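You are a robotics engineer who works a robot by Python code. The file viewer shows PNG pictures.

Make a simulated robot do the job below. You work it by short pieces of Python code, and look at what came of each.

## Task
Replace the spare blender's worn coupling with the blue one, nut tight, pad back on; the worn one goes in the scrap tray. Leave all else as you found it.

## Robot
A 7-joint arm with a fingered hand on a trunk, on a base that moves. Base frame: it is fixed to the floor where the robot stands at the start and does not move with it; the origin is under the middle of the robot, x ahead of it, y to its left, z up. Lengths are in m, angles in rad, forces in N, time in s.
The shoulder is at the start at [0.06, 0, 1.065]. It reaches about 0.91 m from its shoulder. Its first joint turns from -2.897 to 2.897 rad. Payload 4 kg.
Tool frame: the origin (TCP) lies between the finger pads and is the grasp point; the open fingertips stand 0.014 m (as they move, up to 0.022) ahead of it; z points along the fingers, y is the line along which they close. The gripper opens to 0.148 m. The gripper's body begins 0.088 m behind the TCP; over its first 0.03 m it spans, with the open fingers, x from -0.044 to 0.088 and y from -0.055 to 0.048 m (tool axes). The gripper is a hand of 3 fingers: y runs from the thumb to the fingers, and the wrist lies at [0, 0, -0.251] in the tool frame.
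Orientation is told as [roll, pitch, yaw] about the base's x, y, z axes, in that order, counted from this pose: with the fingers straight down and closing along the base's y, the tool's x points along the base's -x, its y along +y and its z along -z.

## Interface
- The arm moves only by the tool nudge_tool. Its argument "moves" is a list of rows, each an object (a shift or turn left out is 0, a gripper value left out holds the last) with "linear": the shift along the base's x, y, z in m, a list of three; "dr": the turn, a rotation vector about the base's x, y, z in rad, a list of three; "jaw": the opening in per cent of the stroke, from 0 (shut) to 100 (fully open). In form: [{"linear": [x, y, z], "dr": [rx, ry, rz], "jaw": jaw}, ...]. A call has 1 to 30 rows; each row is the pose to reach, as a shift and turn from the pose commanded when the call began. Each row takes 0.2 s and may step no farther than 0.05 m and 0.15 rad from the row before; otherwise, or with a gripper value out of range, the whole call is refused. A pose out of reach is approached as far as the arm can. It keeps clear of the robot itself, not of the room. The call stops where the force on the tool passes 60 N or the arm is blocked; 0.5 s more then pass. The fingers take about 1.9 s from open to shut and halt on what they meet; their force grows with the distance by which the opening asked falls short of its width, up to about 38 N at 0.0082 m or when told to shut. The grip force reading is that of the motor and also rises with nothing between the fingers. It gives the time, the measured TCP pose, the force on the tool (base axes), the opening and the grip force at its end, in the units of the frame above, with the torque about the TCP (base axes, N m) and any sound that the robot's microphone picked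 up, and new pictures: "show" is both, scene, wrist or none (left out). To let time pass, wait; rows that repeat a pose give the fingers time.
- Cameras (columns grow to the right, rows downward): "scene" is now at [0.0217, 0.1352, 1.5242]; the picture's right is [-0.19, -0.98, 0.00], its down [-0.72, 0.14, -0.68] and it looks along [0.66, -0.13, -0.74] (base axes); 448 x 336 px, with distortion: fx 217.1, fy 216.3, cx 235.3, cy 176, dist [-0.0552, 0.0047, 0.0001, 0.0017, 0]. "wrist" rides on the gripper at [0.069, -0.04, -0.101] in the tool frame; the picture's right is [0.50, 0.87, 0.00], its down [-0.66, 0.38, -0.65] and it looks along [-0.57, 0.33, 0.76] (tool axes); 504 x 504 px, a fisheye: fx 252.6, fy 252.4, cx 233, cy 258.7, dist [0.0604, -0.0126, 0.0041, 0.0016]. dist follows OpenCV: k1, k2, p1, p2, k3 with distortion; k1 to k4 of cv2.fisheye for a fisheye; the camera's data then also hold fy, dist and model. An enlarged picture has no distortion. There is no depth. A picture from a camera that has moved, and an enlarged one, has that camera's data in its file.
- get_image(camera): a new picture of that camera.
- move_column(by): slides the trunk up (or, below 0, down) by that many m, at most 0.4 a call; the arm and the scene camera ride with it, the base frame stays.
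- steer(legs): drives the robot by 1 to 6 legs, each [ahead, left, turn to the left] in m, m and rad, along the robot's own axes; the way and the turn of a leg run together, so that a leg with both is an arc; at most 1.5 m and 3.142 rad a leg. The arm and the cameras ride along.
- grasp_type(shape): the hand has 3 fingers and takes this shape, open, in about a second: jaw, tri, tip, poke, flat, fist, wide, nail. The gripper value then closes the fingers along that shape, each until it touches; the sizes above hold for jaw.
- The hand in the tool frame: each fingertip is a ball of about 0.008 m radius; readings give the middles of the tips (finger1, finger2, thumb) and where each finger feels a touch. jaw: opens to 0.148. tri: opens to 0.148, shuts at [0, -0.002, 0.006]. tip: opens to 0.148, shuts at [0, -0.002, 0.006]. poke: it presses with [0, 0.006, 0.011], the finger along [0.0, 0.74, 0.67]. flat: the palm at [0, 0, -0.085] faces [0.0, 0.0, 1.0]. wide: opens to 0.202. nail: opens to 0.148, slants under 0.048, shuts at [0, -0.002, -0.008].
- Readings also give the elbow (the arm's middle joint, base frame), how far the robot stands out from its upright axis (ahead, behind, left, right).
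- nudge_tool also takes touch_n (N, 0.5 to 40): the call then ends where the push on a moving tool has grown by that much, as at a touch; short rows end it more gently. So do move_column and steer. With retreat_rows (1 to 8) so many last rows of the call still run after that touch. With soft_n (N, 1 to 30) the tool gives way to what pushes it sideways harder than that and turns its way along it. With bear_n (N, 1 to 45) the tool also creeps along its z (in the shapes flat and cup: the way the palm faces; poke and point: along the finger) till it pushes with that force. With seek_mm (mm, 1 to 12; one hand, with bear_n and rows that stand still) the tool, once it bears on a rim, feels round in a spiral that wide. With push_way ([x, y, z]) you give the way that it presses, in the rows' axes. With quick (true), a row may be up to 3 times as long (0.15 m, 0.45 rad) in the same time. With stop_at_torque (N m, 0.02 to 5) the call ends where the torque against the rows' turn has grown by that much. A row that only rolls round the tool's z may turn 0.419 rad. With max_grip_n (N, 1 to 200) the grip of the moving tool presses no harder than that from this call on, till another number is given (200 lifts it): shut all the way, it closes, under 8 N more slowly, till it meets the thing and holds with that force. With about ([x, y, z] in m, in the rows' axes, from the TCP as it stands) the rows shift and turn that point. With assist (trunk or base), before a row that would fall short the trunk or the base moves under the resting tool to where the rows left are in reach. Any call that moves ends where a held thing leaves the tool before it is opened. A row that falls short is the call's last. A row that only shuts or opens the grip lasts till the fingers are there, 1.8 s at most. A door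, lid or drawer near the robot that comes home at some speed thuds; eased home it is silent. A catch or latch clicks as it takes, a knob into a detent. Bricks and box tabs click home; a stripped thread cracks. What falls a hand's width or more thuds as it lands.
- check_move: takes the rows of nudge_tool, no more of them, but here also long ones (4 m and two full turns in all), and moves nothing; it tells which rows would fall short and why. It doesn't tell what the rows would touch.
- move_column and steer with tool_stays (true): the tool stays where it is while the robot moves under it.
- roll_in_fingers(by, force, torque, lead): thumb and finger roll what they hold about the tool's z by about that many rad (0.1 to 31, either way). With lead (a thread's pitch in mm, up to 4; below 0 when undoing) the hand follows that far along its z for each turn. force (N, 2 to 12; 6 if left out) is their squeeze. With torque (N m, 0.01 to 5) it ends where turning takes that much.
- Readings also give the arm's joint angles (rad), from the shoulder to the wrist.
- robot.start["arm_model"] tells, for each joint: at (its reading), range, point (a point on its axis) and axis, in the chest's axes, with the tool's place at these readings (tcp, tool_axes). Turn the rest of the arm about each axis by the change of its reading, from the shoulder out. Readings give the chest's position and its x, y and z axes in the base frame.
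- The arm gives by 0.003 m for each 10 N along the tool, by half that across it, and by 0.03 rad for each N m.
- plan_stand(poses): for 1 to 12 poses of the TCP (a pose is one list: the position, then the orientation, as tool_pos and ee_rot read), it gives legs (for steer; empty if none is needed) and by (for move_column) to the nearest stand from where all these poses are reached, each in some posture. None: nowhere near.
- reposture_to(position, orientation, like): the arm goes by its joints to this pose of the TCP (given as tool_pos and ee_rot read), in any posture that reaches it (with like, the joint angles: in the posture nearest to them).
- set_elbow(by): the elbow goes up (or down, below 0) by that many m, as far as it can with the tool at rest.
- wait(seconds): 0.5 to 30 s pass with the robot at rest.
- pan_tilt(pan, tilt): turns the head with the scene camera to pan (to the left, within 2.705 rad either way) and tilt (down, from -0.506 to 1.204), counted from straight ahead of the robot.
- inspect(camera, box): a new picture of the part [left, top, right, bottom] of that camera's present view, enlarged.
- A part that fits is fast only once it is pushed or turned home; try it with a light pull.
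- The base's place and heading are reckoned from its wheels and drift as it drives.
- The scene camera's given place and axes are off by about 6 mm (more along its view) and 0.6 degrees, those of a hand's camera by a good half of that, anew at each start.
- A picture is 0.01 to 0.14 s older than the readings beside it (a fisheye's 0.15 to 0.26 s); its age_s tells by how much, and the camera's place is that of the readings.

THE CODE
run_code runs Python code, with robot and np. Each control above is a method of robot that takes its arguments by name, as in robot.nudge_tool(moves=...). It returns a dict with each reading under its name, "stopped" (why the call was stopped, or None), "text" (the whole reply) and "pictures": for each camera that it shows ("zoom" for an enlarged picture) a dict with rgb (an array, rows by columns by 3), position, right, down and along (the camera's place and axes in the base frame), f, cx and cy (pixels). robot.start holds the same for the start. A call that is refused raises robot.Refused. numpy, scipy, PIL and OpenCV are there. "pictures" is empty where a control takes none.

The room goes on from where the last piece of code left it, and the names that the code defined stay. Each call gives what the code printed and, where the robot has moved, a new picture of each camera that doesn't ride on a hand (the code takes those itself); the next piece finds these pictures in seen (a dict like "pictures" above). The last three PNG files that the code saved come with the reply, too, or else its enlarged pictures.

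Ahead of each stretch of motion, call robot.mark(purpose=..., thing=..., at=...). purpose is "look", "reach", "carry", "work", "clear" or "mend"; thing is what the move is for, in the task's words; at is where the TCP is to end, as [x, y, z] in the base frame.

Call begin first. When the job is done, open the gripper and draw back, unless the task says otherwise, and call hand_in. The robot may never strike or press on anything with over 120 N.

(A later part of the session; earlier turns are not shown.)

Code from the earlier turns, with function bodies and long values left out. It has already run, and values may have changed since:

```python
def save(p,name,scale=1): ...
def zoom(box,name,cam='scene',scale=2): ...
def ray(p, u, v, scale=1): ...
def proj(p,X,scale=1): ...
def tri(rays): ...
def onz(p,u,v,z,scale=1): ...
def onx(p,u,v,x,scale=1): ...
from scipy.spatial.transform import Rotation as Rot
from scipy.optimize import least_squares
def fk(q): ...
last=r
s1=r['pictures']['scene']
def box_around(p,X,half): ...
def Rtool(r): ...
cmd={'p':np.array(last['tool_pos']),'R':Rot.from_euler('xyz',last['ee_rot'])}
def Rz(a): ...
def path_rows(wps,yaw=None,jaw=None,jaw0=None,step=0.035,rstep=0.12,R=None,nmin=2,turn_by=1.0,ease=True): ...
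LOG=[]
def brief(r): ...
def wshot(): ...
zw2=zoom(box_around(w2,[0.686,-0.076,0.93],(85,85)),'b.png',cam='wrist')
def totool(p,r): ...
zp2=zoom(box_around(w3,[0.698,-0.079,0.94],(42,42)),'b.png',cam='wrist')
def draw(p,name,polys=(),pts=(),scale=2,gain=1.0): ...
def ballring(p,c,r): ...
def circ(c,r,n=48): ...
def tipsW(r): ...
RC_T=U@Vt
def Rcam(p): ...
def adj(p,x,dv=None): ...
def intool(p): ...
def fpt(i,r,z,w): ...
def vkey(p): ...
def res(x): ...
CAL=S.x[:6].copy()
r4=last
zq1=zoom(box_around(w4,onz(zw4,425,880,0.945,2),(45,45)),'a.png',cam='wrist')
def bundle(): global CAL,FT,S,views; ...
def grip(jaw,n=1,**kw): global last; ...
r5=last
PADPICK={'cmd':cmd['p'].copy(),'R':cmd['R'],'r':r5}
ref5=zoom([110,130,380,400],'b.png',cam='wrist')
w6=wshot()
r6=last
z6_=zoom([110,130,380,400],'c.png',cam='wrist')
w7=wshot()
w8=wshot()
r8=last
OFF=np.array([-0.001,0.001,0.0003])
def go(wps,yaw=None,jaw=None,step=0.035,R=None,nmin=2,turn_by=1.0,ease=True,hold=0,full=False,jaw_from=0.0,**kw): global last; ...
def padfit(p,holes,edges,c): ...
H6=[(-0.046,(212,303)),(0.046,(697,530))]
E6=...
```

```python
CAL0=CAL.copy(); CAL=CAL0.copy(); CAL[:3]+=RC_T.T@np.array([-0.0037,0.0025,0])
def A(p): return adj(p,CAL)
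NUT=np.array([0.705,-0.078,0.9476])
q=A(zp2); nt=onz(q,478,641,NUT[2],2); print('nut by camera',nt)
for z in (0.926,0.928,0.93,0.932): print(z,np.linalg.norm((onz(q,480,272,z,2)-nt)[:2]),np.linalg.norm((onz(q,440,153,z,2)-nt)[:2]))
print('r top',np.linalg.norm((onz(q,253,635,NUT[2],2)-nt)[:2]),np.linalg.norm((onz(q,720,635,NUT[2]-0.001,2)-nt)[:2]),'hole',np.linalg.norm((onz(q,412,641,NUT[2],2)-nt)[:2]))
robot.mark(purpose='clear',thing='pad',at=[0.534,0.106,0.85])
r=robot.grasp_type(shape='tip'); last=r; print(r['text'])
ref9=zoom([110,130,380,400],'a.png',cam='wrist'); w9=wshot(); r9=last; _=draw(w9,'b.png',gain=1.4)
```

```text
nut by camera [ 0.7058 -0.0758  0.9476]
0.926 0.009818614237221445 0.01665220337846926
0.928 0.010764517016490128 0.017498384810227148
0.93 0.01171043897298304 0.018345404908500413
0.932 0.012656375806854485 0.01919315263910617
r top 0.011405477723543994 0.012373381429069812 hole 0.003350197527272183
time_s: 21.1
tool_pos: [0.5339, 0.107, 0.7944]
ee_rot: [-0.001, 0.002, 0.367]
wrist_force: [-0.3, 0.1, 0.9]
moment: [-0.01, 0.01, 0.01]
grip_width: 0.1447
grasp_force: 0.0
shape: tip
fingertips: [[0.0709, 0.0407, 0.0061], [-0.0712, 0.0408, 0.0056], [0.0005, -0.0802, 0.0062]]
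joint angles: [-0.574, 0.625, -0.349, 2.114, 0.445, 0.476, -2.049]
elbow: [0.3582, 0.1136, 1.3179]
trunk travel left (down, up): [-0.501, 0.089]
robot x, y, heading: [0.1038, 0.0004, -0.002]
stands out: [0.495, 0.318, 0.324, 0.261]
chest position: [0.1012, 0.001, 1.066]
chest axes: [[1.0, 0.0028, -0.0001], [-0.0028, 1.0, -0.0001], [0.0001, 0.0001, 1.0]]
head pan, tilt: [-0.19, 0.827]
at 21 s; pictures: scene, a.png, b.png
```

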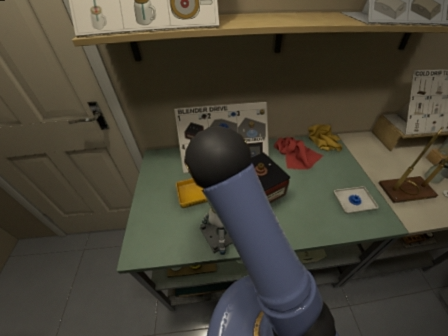

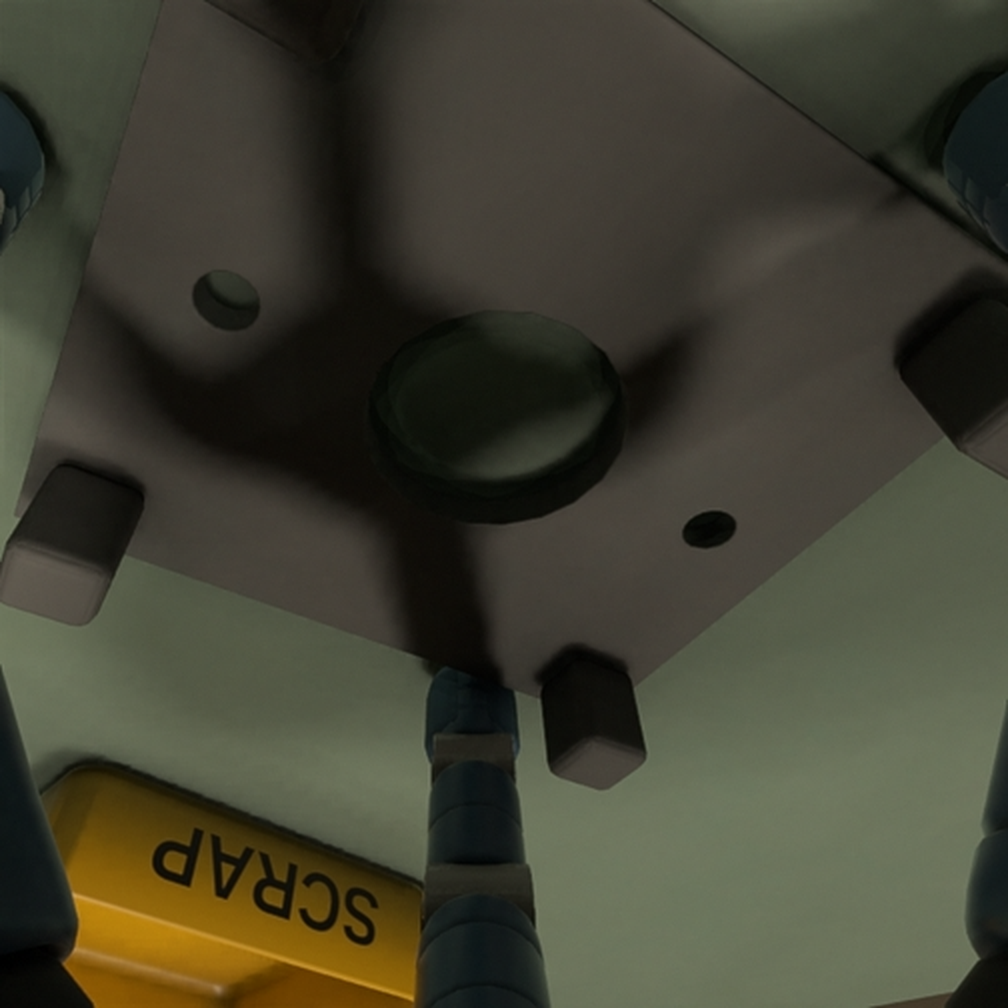

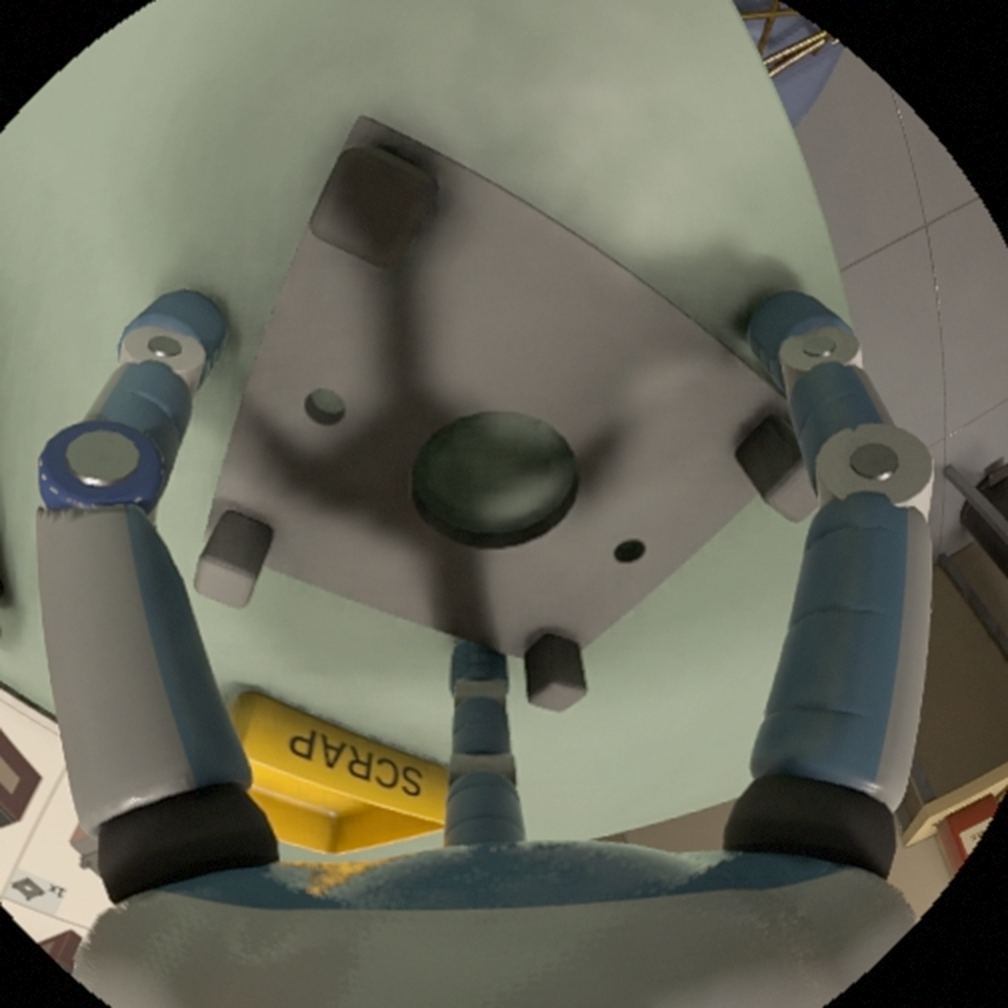

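```python
robot.mark(purpose='reach',thing='nut',at=[0.705,-0.077,0.948])
rows,p,Rt=path_rows([[0.534,0.106,0.85],[0.56,0.08,0.94],[0.65,-0.02,0.995],[0.705,-0.077,0.978]],yaw=-0.3)
# keep the heading and the opening until the fingers are above the pad's posts
n=len(rows); rv=np.array(rows[-1]['dr']); k0=next(i for i,x in enumerate(rows) if x['linear'][2]>0.04)
for i,x in enumerate(rows):
    u=np.clip((i-k0)/(n-1-k0),0,1); x['dr']=[float(a) for a in rv*u]
    if i>k0: x['jaw']=28.0
r=robot.nudge_tool(moves=rows); last=r; cmd['p']=p; cmd['R']=Rt; print(r['text'])
w10=wshot(); r10=last; _=draw(w10,'a.png',gain=1.4)
z10=zoom(box_around(A(w10),[0.705,-0.077,0.935],(50,50)),'b.png',cam='wrist'); _=draw(A(z10),'b.png',[circ(NUT,0.0114)],[NUT],gain=1.5)
```

```text
time_s: 24.6
tool_pos: [0.705, -0.0756, 0.9774]
ee_rot: [0.003, 0.003, -0.299]
wrist_force: [-0.1, -0.5, 0.0]
moment: [-0.02, -0.01, -0.02]
grip_width: 0.042
grasp_force: 0.0
shape: tip
fingertips: [[0.0241, 0.0139, 0.0048], [-0.0242, 0.0141, 0.0064], [-0.0003, -0.0281, 0.006]]
joint angles: [-0.244, 0.744, -0.667, 1.283, 0.457, 1.269, -1.698]
elbow: [0.4088, 0.0408, 1.2955]
joints allow a turn about the tool's z of: [5.061, -1.571]
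trunk travel left (down, up): [-0.501, 0.089]
robot x, y, heading: [0.1038, 0.0004, -0.002]
stands out: [0.671, 0.318, 0.324, 0.261]
chest position: [0.1013, 0.001, 1.0664]
chest axes: [[1.0, 0.0028, -0.0001], [-0.0028, 1.0, -0.0001], [0.0001, 0.0001, 1.0]]
head pan, tilt: [-0.19, 0.827]
at 25 s; pictures: scene, a.png, b.png
```

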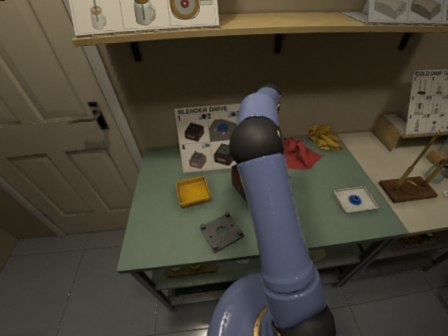

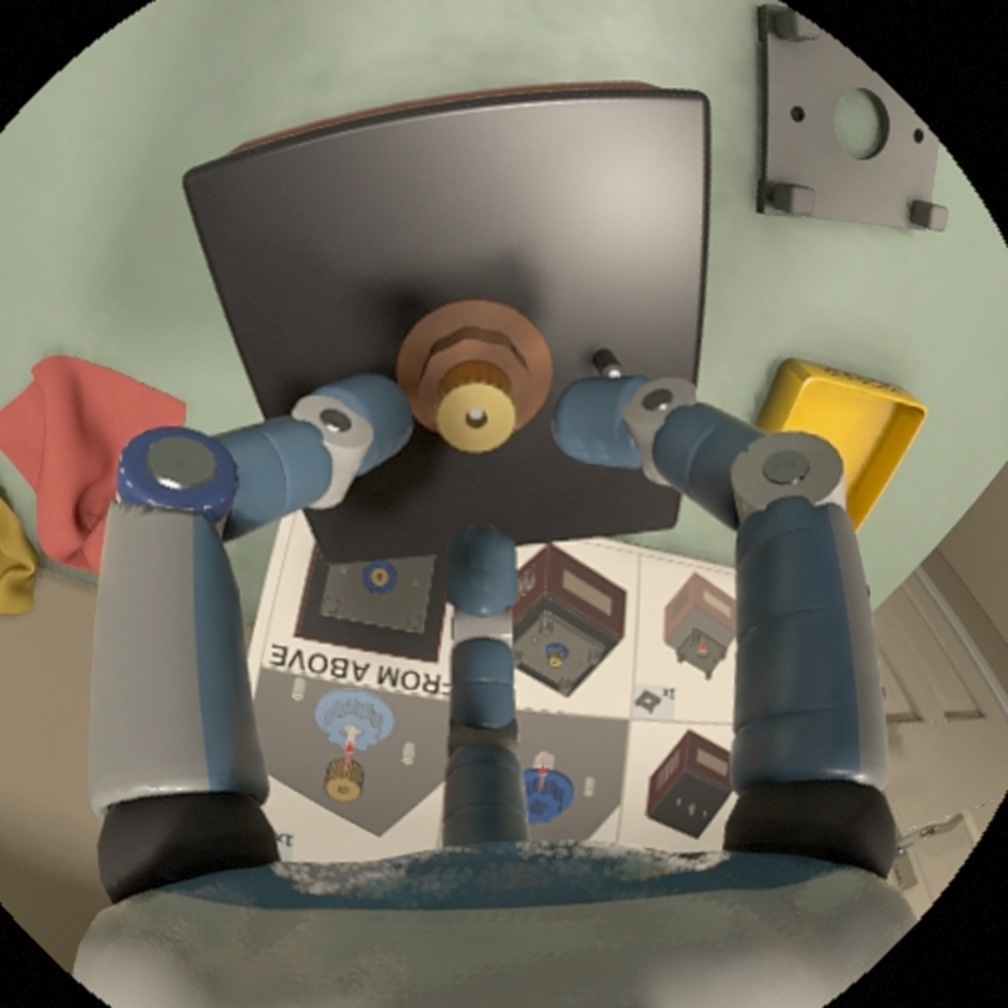

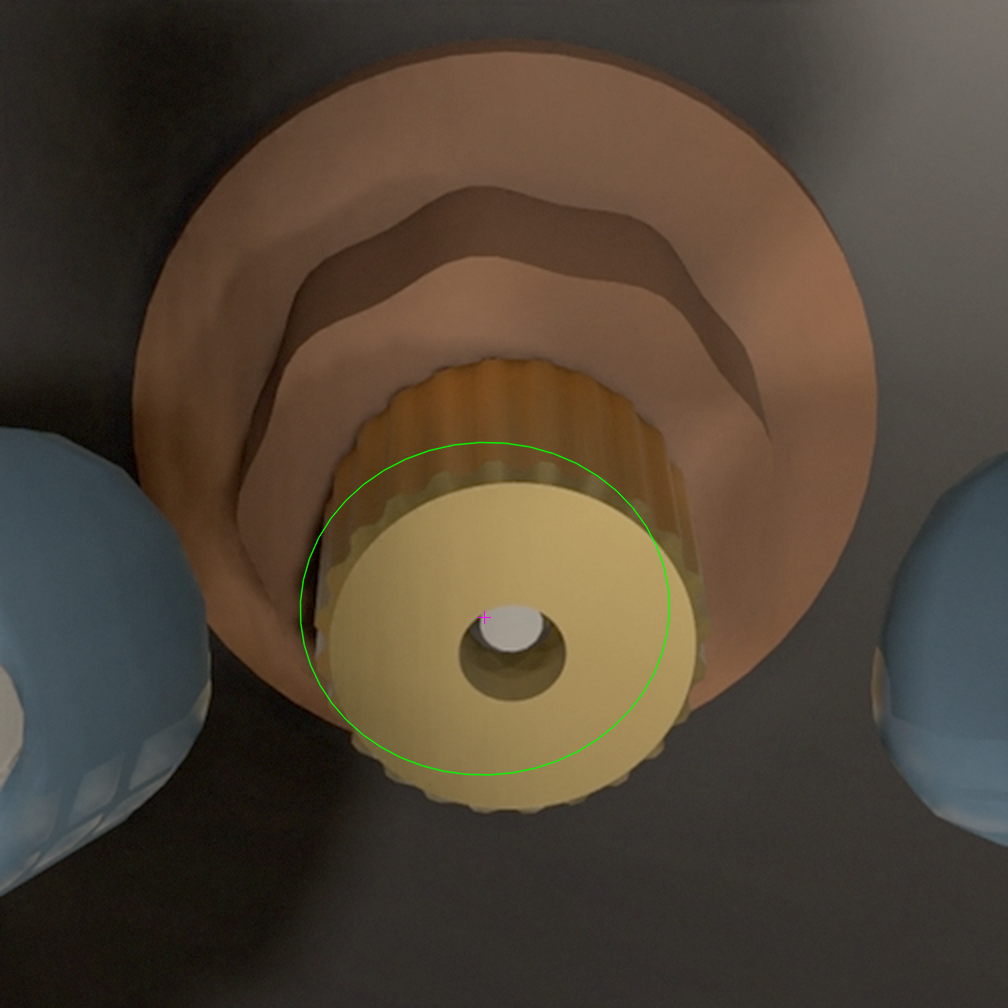

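```python
q=A(z10); X=onz(q,512,653,NUT[2],2); print(X, Rtool(r10).T@(X-np.array(r10['tool_pos'])))
q_=A(zq1); print('r4 view',onz(q_,504,515,NUT[2],2), r4['tool_pos'])
q_=A(ref5); print('r5 view',onz(q_,488,535,NUT[2],2), r5['tool_pos'])
q_=A(z6_); print('r6 view',onz(q_,480,366,NUT[2],2), r6['tool_pos'])
q_=A(zw2); print('r2 view',onz(q_,453,625,NUT[2],2))
print(tri([ray(A(p),u,v,2) for p,u,v in [(z10,512,653),(zq1,504,515),(ref5,488,535),(z6_,480,366),(zw2,453,625),(zp2,478,641)]]))
for z in (0.914,0.916,0.918,0.92,0.922):
    a,b,c=onz(q,133,400,z,2),onz(q,877,400,z,2),onz(q,508,52,z,2); print(z,np.linalg.norm(a-b)/2,np.linalg.norm((c-X)[:2]))
for z in (0.9295,0.9315,0.9335): print(z,np.linalg.norm((onz(q,483,256,z,2)-X)[:2]),np.linalg.norm((onz(q,510,358,z,2)-X)[:2]),np.linalg.norm((onz(q,237,520,z,2)-X)[:2]))
```

```text
[ 0.7071 -0.0757  0.9476] [-0.0021  0.0004  0.0298]
r4 view [ 0.7045 -0.0778  0.9476] [0.7003, -0.0749, 0.9242]
r5 view [ 0.7069 -0.0753  0.9476] [0.7028, -0.0822, 0.9255]
r6 view [ 0.7063 -0.0761  0.9476] [0.7038, -0.0824, 0.9701]
r2 view [ 0.7062 -0.0755  0.9476]
(array([ 0.7065, -0.0756,  0.9469]), [np.float64(0.0008261148900353669), np.float64(0.0016829443470528283), np.float64(0.0008876883018599435), np.float64(9.882665322033845e-05), np.float64(0.00045583589541286167), np.float64(0.0004404371073557468)])
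0.914 0.027113745676701363 0.025988831707243882
0.916 0.02678435874821827 0.02656223782314632
0.918 0.026454971819735176 0.02713576832168416
0.92 0.026125584891252083 0.027709415479429518
0.922 0.025796197962768996 0.028283172198040003
0.9295 0.01825350868129233 0.01151449214101716 0.01833781487294337
0.9315 0.018991837909576755 0.012341349345650612 0.01818506107159241
0.9335 0.01973021561536344 0.013168558730785766 0.018086120981317136
at 25 s; pictures: none, as the robot has not moved
```

```python
NUT=np.array([0.7065,-0.076,0.947])
robot.mark(purpose='reach',thing='nut',at=[0.7066,-0.0765,0.947])
r=go([[0.7066,-0.0765,0.962],[0.7066,-0.0765,0.947]],step=0.012)
w11=wshot(); r11=last
NB=[185,185,295,295]
z11=zoom(NB,'a.png',cam='wrist'); _=draw(z11,'a.png',gain=1.6)
robot.mark(purpose='work',thing='nut',at=[0.7066,-0.0765,0.948])
r=robot.roll_in_fingers(by=-3.14,force=8,lead=-1.0); last=r; print(r['text'])
z12=zoom(NB,'b.png',cam='wrist'); _=draw(z12,'b.png',gain=1.6); r12=last
```

```text
{'stopped': None, 'time_s': 25.7, 'tool_pos': [0.7067, -0.0753, 0.9461], 'ee_rot': [0.003, 0.004, -0.296], 'wrist_force': [0.4, -0.6, 0.0], 'moment': [0.03, 0.03, 0.02], 'grip_width': 0.0418, 'grasp_force': 0.1}
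time_s: 45.9
tool_pos: [0.7055, -0.0771, 0.9467]
ee_rot: [0.001, 0.004, -0.296]
wrist_force: [0.8, 0.3, -0.2]
mean force: [-0.24, -0.11, 0.03]
moment: [-0.01, 0.0, -0.01]
grip_width: 0.0331
grasp_force: 0.1
shape: tip
fingertips: [[0.0207, 0.012, 0.0064], [-0.0212, 0.0113, 0.0059], [0.0004, -0.0246, 0.0045]]
joint angles: [0.124, 0.686, -0.033, 1.328, 0.026, 1.131, -1.433]
elbow: [0.4006, -0.03, 1.3037]
trunk travel left (down, up): [-0.501, 0.089]
robot x, y, heading: [0.1038, 0.0004, -0.002]
stands out: [0.668, 0.318, 0.324, 0.261]
chest position: [0.1013, 0.0009, 1.0664]
chest axes: [[1.0, 0.0028, -0.0001], [-0.0028, 1.0, 0.0], [0.0001, 0.0, 1.0]]
head pan, tilt: [-0.19, 0.827]
fingers rolled: -3.142
strokes: 3
at 46 s; pictures: scene, a.png, b.png
```

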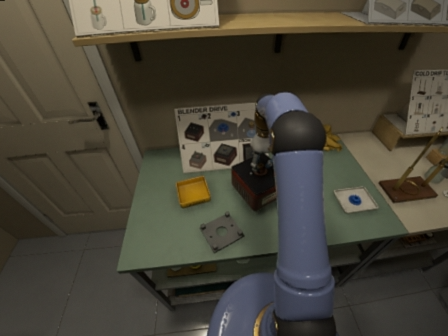

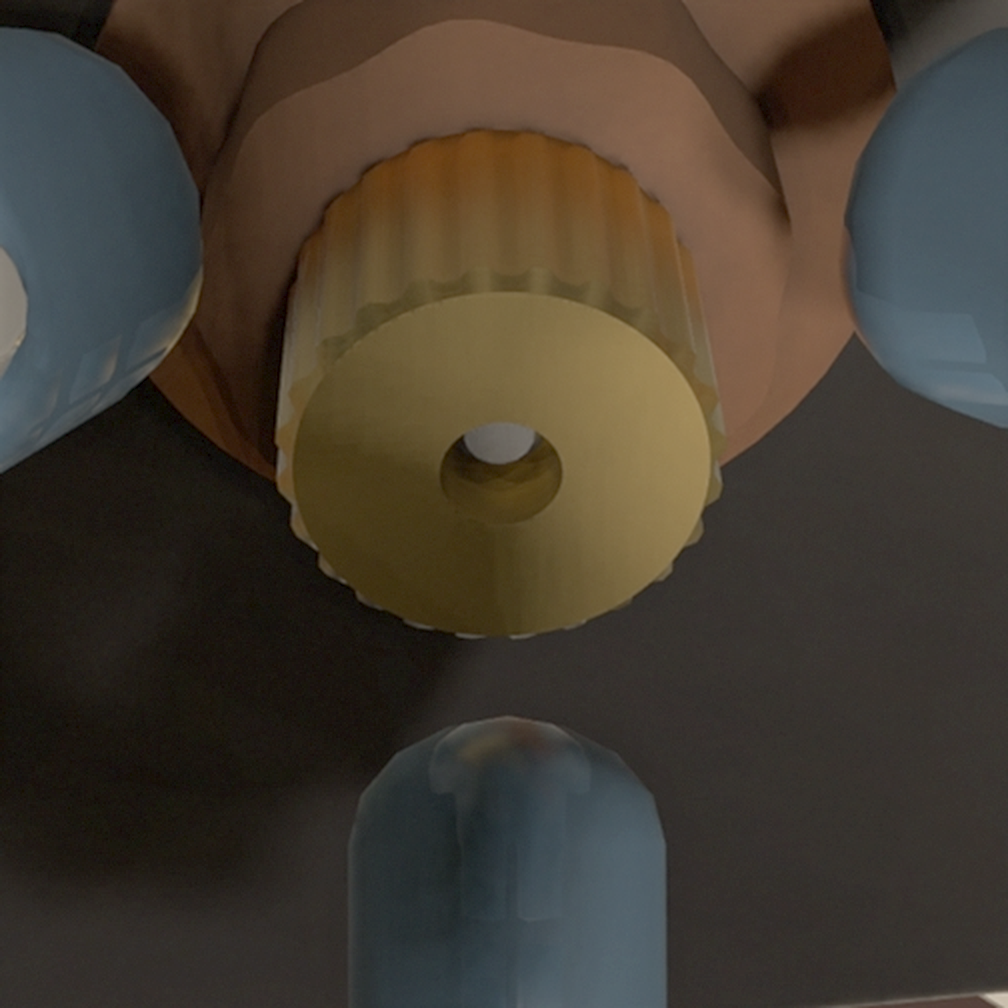

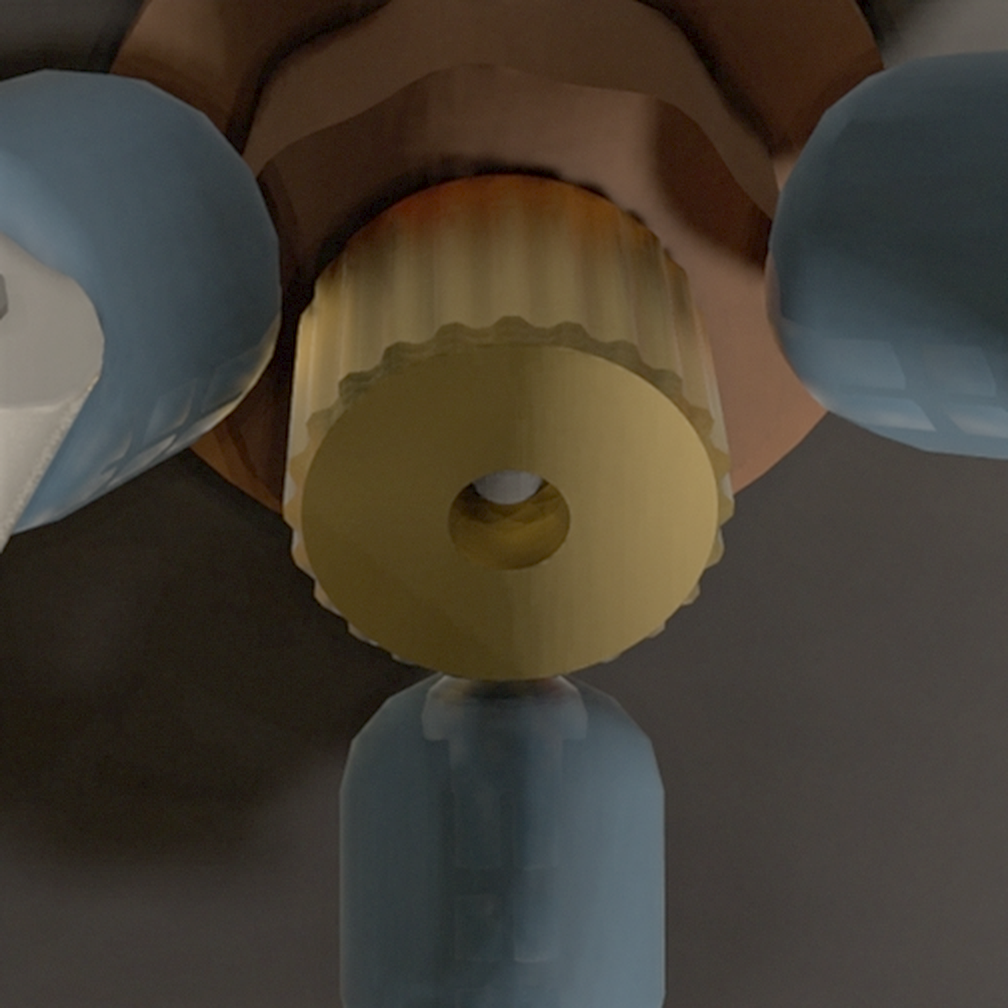

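```python
robot.mark(purpose='work',thing='nut',at=[0.7066,-0.0765,0.95])
r=robot.roll_in_fingers(by=-12.57,force=8,lead=-1.0); last=r; print(r['text'])
z13=zoom(NB,'b.png',cam='wrist'); _=draw(z13,'b.png',gain=1.6); r13=last
zs13=zoom(box_around(s1,[0.69,-0.072,0.95],(20,15)),'a.png'); _=draw(zs13,'a.png',gain=1.6)
```

```text
time_s: 105.1
tool_pos: [0.7068, -0.0767, 0.9483]
ee_rot: [0.008, 0.006, -0.279]
wrist_force: [-0.1, -0.4, -0.1]
mean force: [0.22, -0.1, 0.05]
moment: [0.03, 0.01, -0.02]
grip_width: 0.0281
grasp_force: 0.0
shape: tip
fingertips: [[0.0201, 0.0117, 0.0063], [-0.0198, 0.0124, 0.0053], [-0.0001, -0.0224, 0.0069]]
joint angles: [0.25, 0.696, 0.166, 1.316, -0.11, 1.141, -1.365]
elbow: [0.4009, -0.0526, 1.3047]
trunk travel left (down, up): [-0.501, 0.089]
robot x, y, heading: [0.1038, 0.0004, -0.002]
stands out: [0.669, 0.318, 0.324, 0.261]
chest position: [0.1013, 0.0009, 1.0664]
chest axes: [[1.0, 0.0028, -0.0001], [-0.0028, 1.0, 0.0], [0.0001, 0.0, 1.0]]
head pan, tilt: [-0.19, 0.827]
fingers rolled: -12.566
strokes: 6
at 105 s; pictures: scene, b.png, a.png
```

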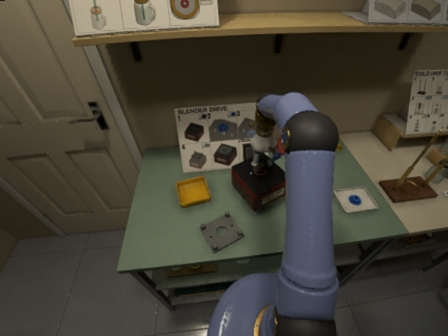

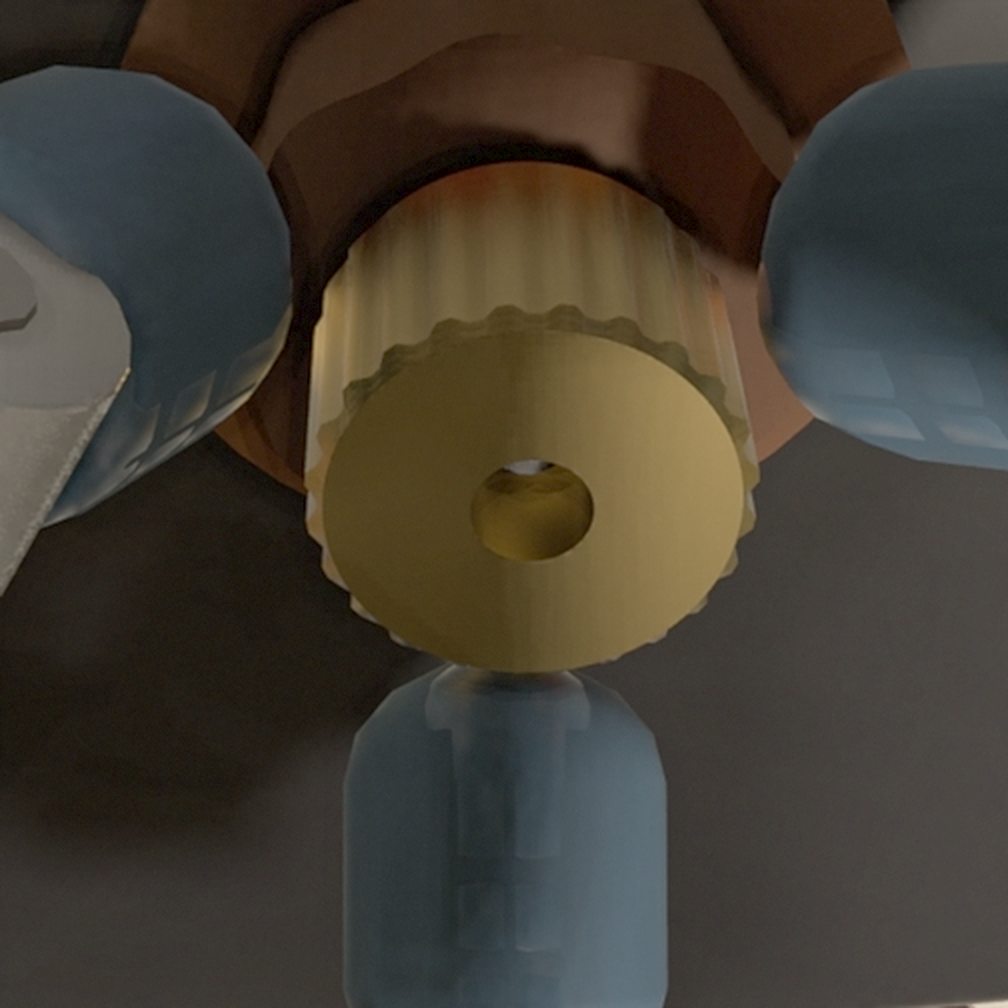

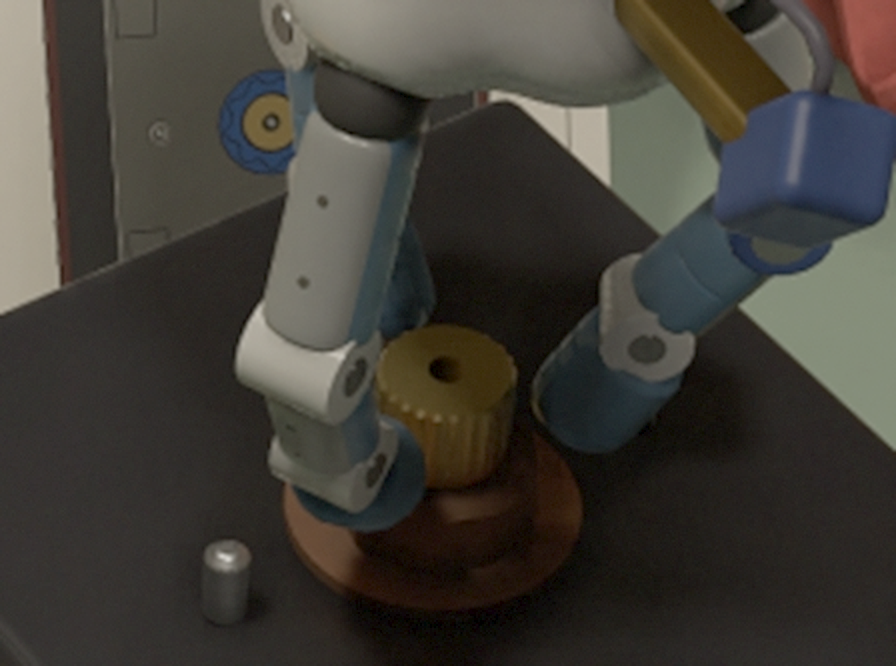

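```python
robot.mark(purpose='work',thing='nut',at=[0.7066,-0.0765,0.955])
r=robot.roll_in_fingers(by=-31,force=6,lead=-1.0); last=r; print(r['text'])
z14=zoom(NB,'b.png',cam='wrist'); _=draw(z14,'b.png',gain=1.6); r14=last
zs14=zoom(box_around(s1,[0.69,-0.072,0.95],(20,15)),'a.png'); _=draw(zs14,'a.png',gain=1.6)
```

```text
time_s: 123.8
tool_pos: [0.706, -0.0762, 0.9534]
ee_rot: [0.01, -0.004, 1.478]
wrist_force: [0.2, -0.3, 0.1]
moment: [-0.01, 0.0, 0.02]
grip_width: 0.021
grasp_force: 4.4
shape: tip
fingertips: [[0.0161, 0.009, 0.0055], [-0.0164, 0.0086, 0.006], [0.0001, -0.0181, 0.0056]]
touch: [[0.01, 0.0071, 0.0048], [-0.0103, 0.007, 0.0063], [-0.0003, -0.0121, 0.006]]
joint angles: [0.482, 0.752, 0.569, 1.307, -0.401, 1.206, -2.937]
elbow: [0.3941, -0.0987, 1.2887]
trunk travel left (down, up): [-0.501, 0.089]
robot x, y, heading: [0.1038, 0.0004, -0.002]
stands out: [0.667, 0.318, 0.324, 0.261]
chest position: [0.1014, 0.0009, 1.0664]
chest axes: [[1.0, 0.0028, -0.0002], [-0.0028, 1.0, 0.0], [0.0002, 0.0, 1.0]]
head pan, tilt: [-0.19, 0.827]
fingers rolled: -4.887
strokes: 3
stopped: it has come off its thread and is still held
at 124 s; pictures: scene, b.png, a.png
```

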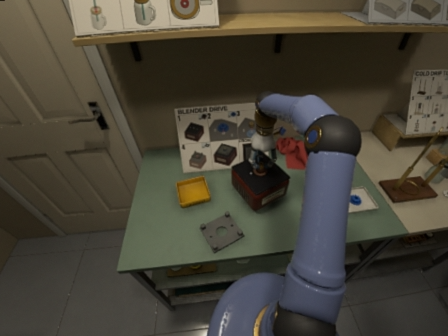

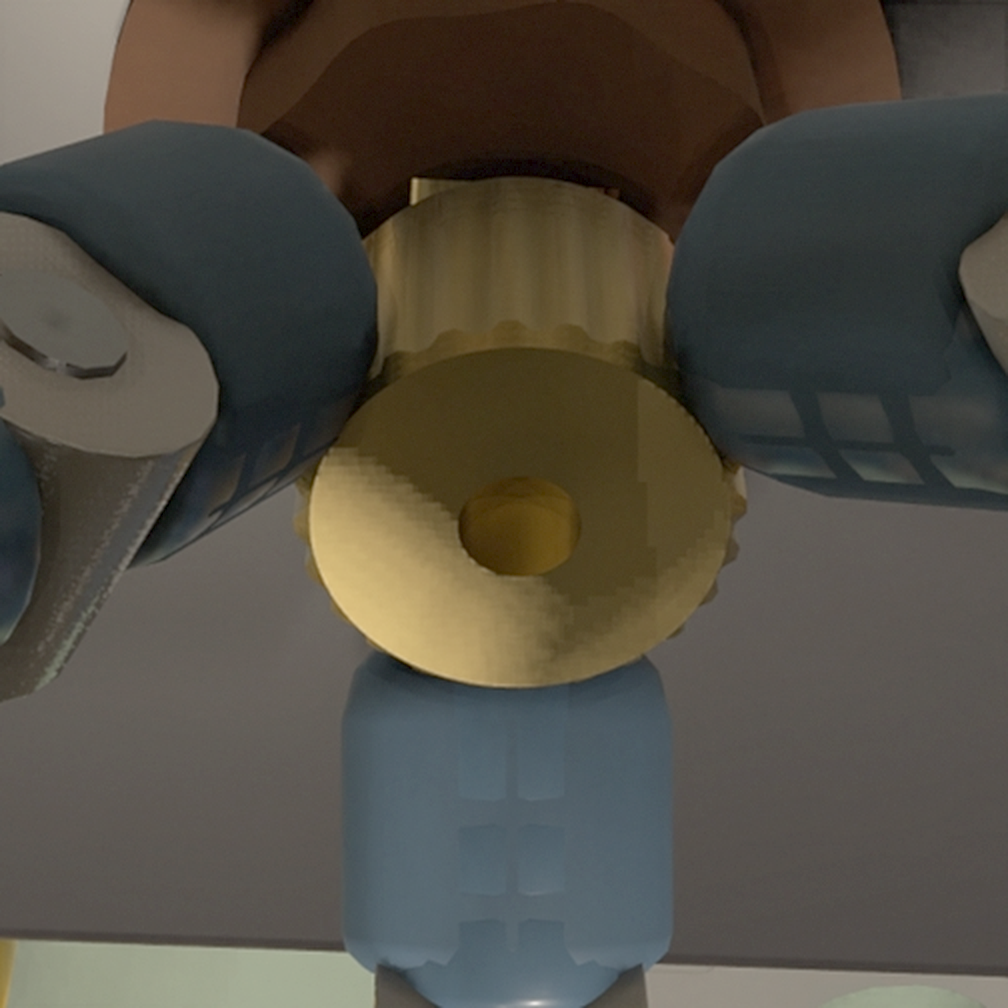

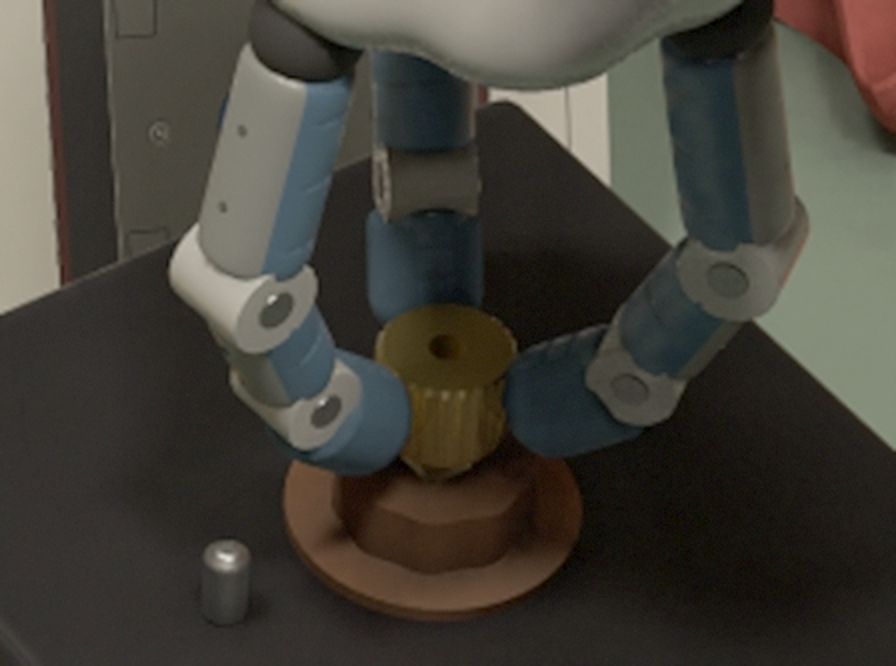

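```python
def resync(level=True):
    cmd['p']=np.array(last['tool_pos']); cmd['R']=Rz(last['ee_rot'][2])
resync(); NUTOFF={'r':r14}
q=A(intool(z14))
for z in (-0.002,-0.001,0,0.001,0.002):
    a,b,c=onz(q,309,520,z,2),onz(q,729,520,z,2),onz(q,519,526,z,2); print(z,np.linalg.norm(a-b)/2,c)
robot.mark(purpose='carry',thing='nut',at=[0.56,-0.26,0.797])
r=go([cmd['p']+[0,0,0.018]],step=0.006,jaw=0,max_grip_n=8,ease=False)
zs15=zoom(box_around(s1,[0.69,-0.072,0.95],(20,15)),'a.png'); _=draw(zs15,'a.png',gain=1.6)
z15=zoom([185,150,295,295],'b.png',cam='wrist'); _=draw(z15,'b.png',gain=1.6); r15=last
rows,_,_=path_rows([[0.69,-0.10,0.99],[0.60,-0.21,0.965],[0.56,-0.26,0.89],[0.56,-0.26,0.812]],yaw=-0.3)
print(len(rows),robot.check_move(moves=rows)['text'])
```

```text
-0.002 0.011423577239826448 [-0.0002  0.0004 -0.002 ]
-0.001 0.011540638861018008 [-0.0008  0.0008 -0.001 ]
0 0.011657700482209562 [-0.0014  0.0012  0.    ]
0.001 0.011774762103401122 [-0.002   0.0016  0.001 ]
0.002 0.011891823724592677 [-0.0027  0.002   0.002 ]
{'stopped': None, 'time_s': 124.9, 'tool_pos': [0.7057, -0.0774, 0.9718], 'ee_rot': [0.01, -0.004, 1.478], 'wrist_force': [0.2, 0.7, 0.5], 'moment': [0.02, 0.02, 0.02], 'grip_width': 0.0213, 'grasp_force': 5.4}
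21 every row is in reach
fingertips at the last pose, as now bent (base frame): [[0.548, -0.247, 0.806], [0.578, -0.256, 0.807], [0.555, -0.277, 0.807]]
at 125 s; pictures: scene, a.png, b.png
```

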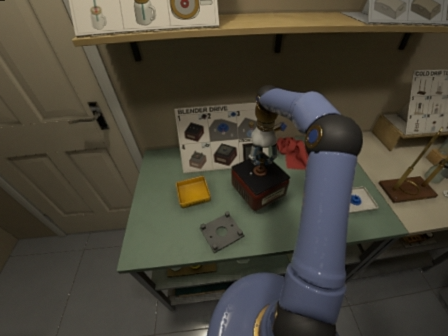

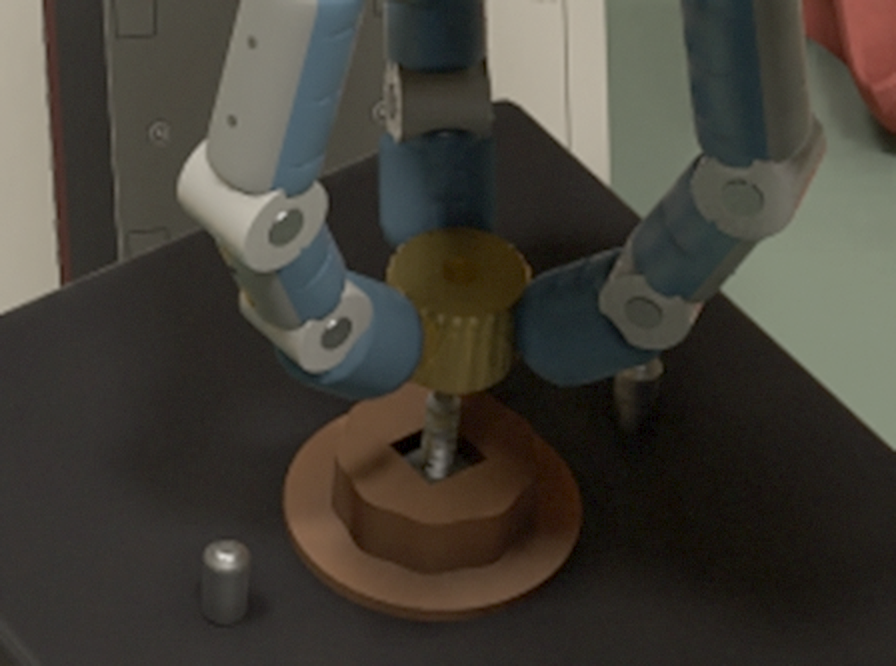

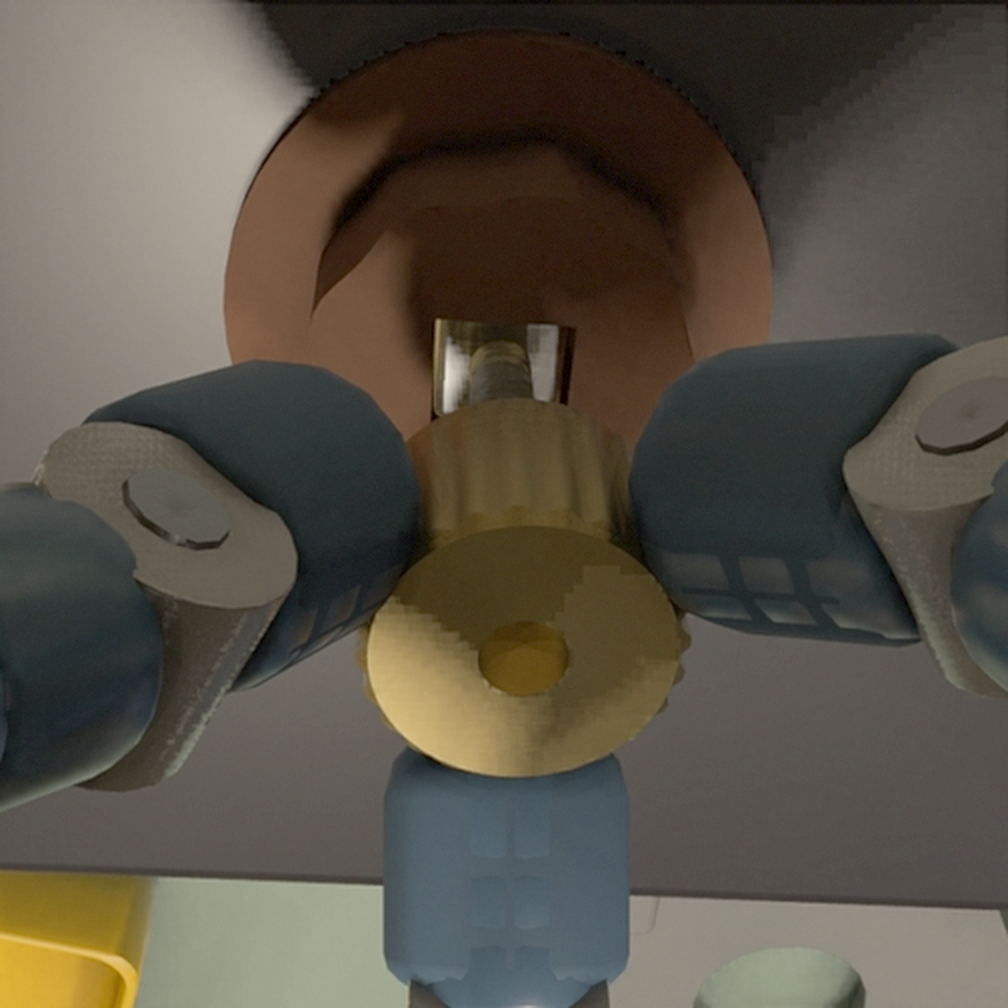

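```python
robot.mark(purpose='carry',thing='nut',at=[0.56,-0.26,0.797])
r=go([[0.69,-0.10,0.99],[0.60,-0.21,0.965],[0.56,-0.26,0.89],[0.56,-0.26,0.812]],yaw=-0.3)
r=go([[0.56,-0.26,0.785]],step=0.003,ease=False,touch_n=2.0,full=True)
w16=wshot(); r16=last; _=draw(w16,'a.png',gain=1.4)
z16=zoom(NB,'b.png',cam='wrist'); _=draw(z16,'b.png',gain=1.6)
zs16=zoom(box_around(s1,[0.69,-0.072,0.93],(20,15)),'c.png'); _=draw(zs16,'c.png',gain=1.6)
```

```text
{'stopped': None, 'time_s': 129.5, 'tool_pos': [0.5601, -0.2605, 0.812], 'ee_rot': [0.012, 0.001, -0.294], 'wrist_force': [0.0, 1.4, 0.3], 'moment': [-0.03, 0.01, 0.03], 'grip_width': 0.0216, 'grasp_force': 5.5}
time_s: 131.4
tool_pos: [0.5604, -0.2612, 0.7981]
ee_rot: [0.01, 0.001, -0.294]
wrist_force: [-0.5, 0.0, 0.8]
moment: [-0.02, 0.0, -0.01]
grip_width: 0.0224
grasp_force: 6.6
shape: tip
fingertips: [[0.0155, 0.009, 0.0049], [-0.0156, 0.0101, 0.0059], [-0.0004, -0.0171, 0.0056]]
touch: [[0.0102, 0.0064, 0.0051], [-0.0102, 0.0081, 0.0061], [0.0, -0.0106, 0.0052]]
joint angles: [0.681, 0.752, 0.122, 1.758, -0.122, 0.642, -1.77]
elbow: [0.3639, -0.1574, 1.288]
joints allow a turn about the tool's z of: [5.76, -1.92]
trunk travel left (down, up): [-0.501, 0.089]
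robot x, y, heading: [0.1038, 0.0004, -0.002]
stands out: [0.518, 0.318, 0.324, 0.325]
chest position: [0.1012, 0.0009, 1.0664]
chest axes: [[1.0, 0.0028, 0.0], [-0.0028, 1.0, 0.0], [0.0, 0.0, 1.0]]
head pan, tilt: [-0.19, 0.827]
stopped in row 7: the force on the tool changed by as much as was asked; the commanded pose now lies on the row's line, as far along as the tool got
at 131 s; pictures: scene, a.png, b.png, c.png
```

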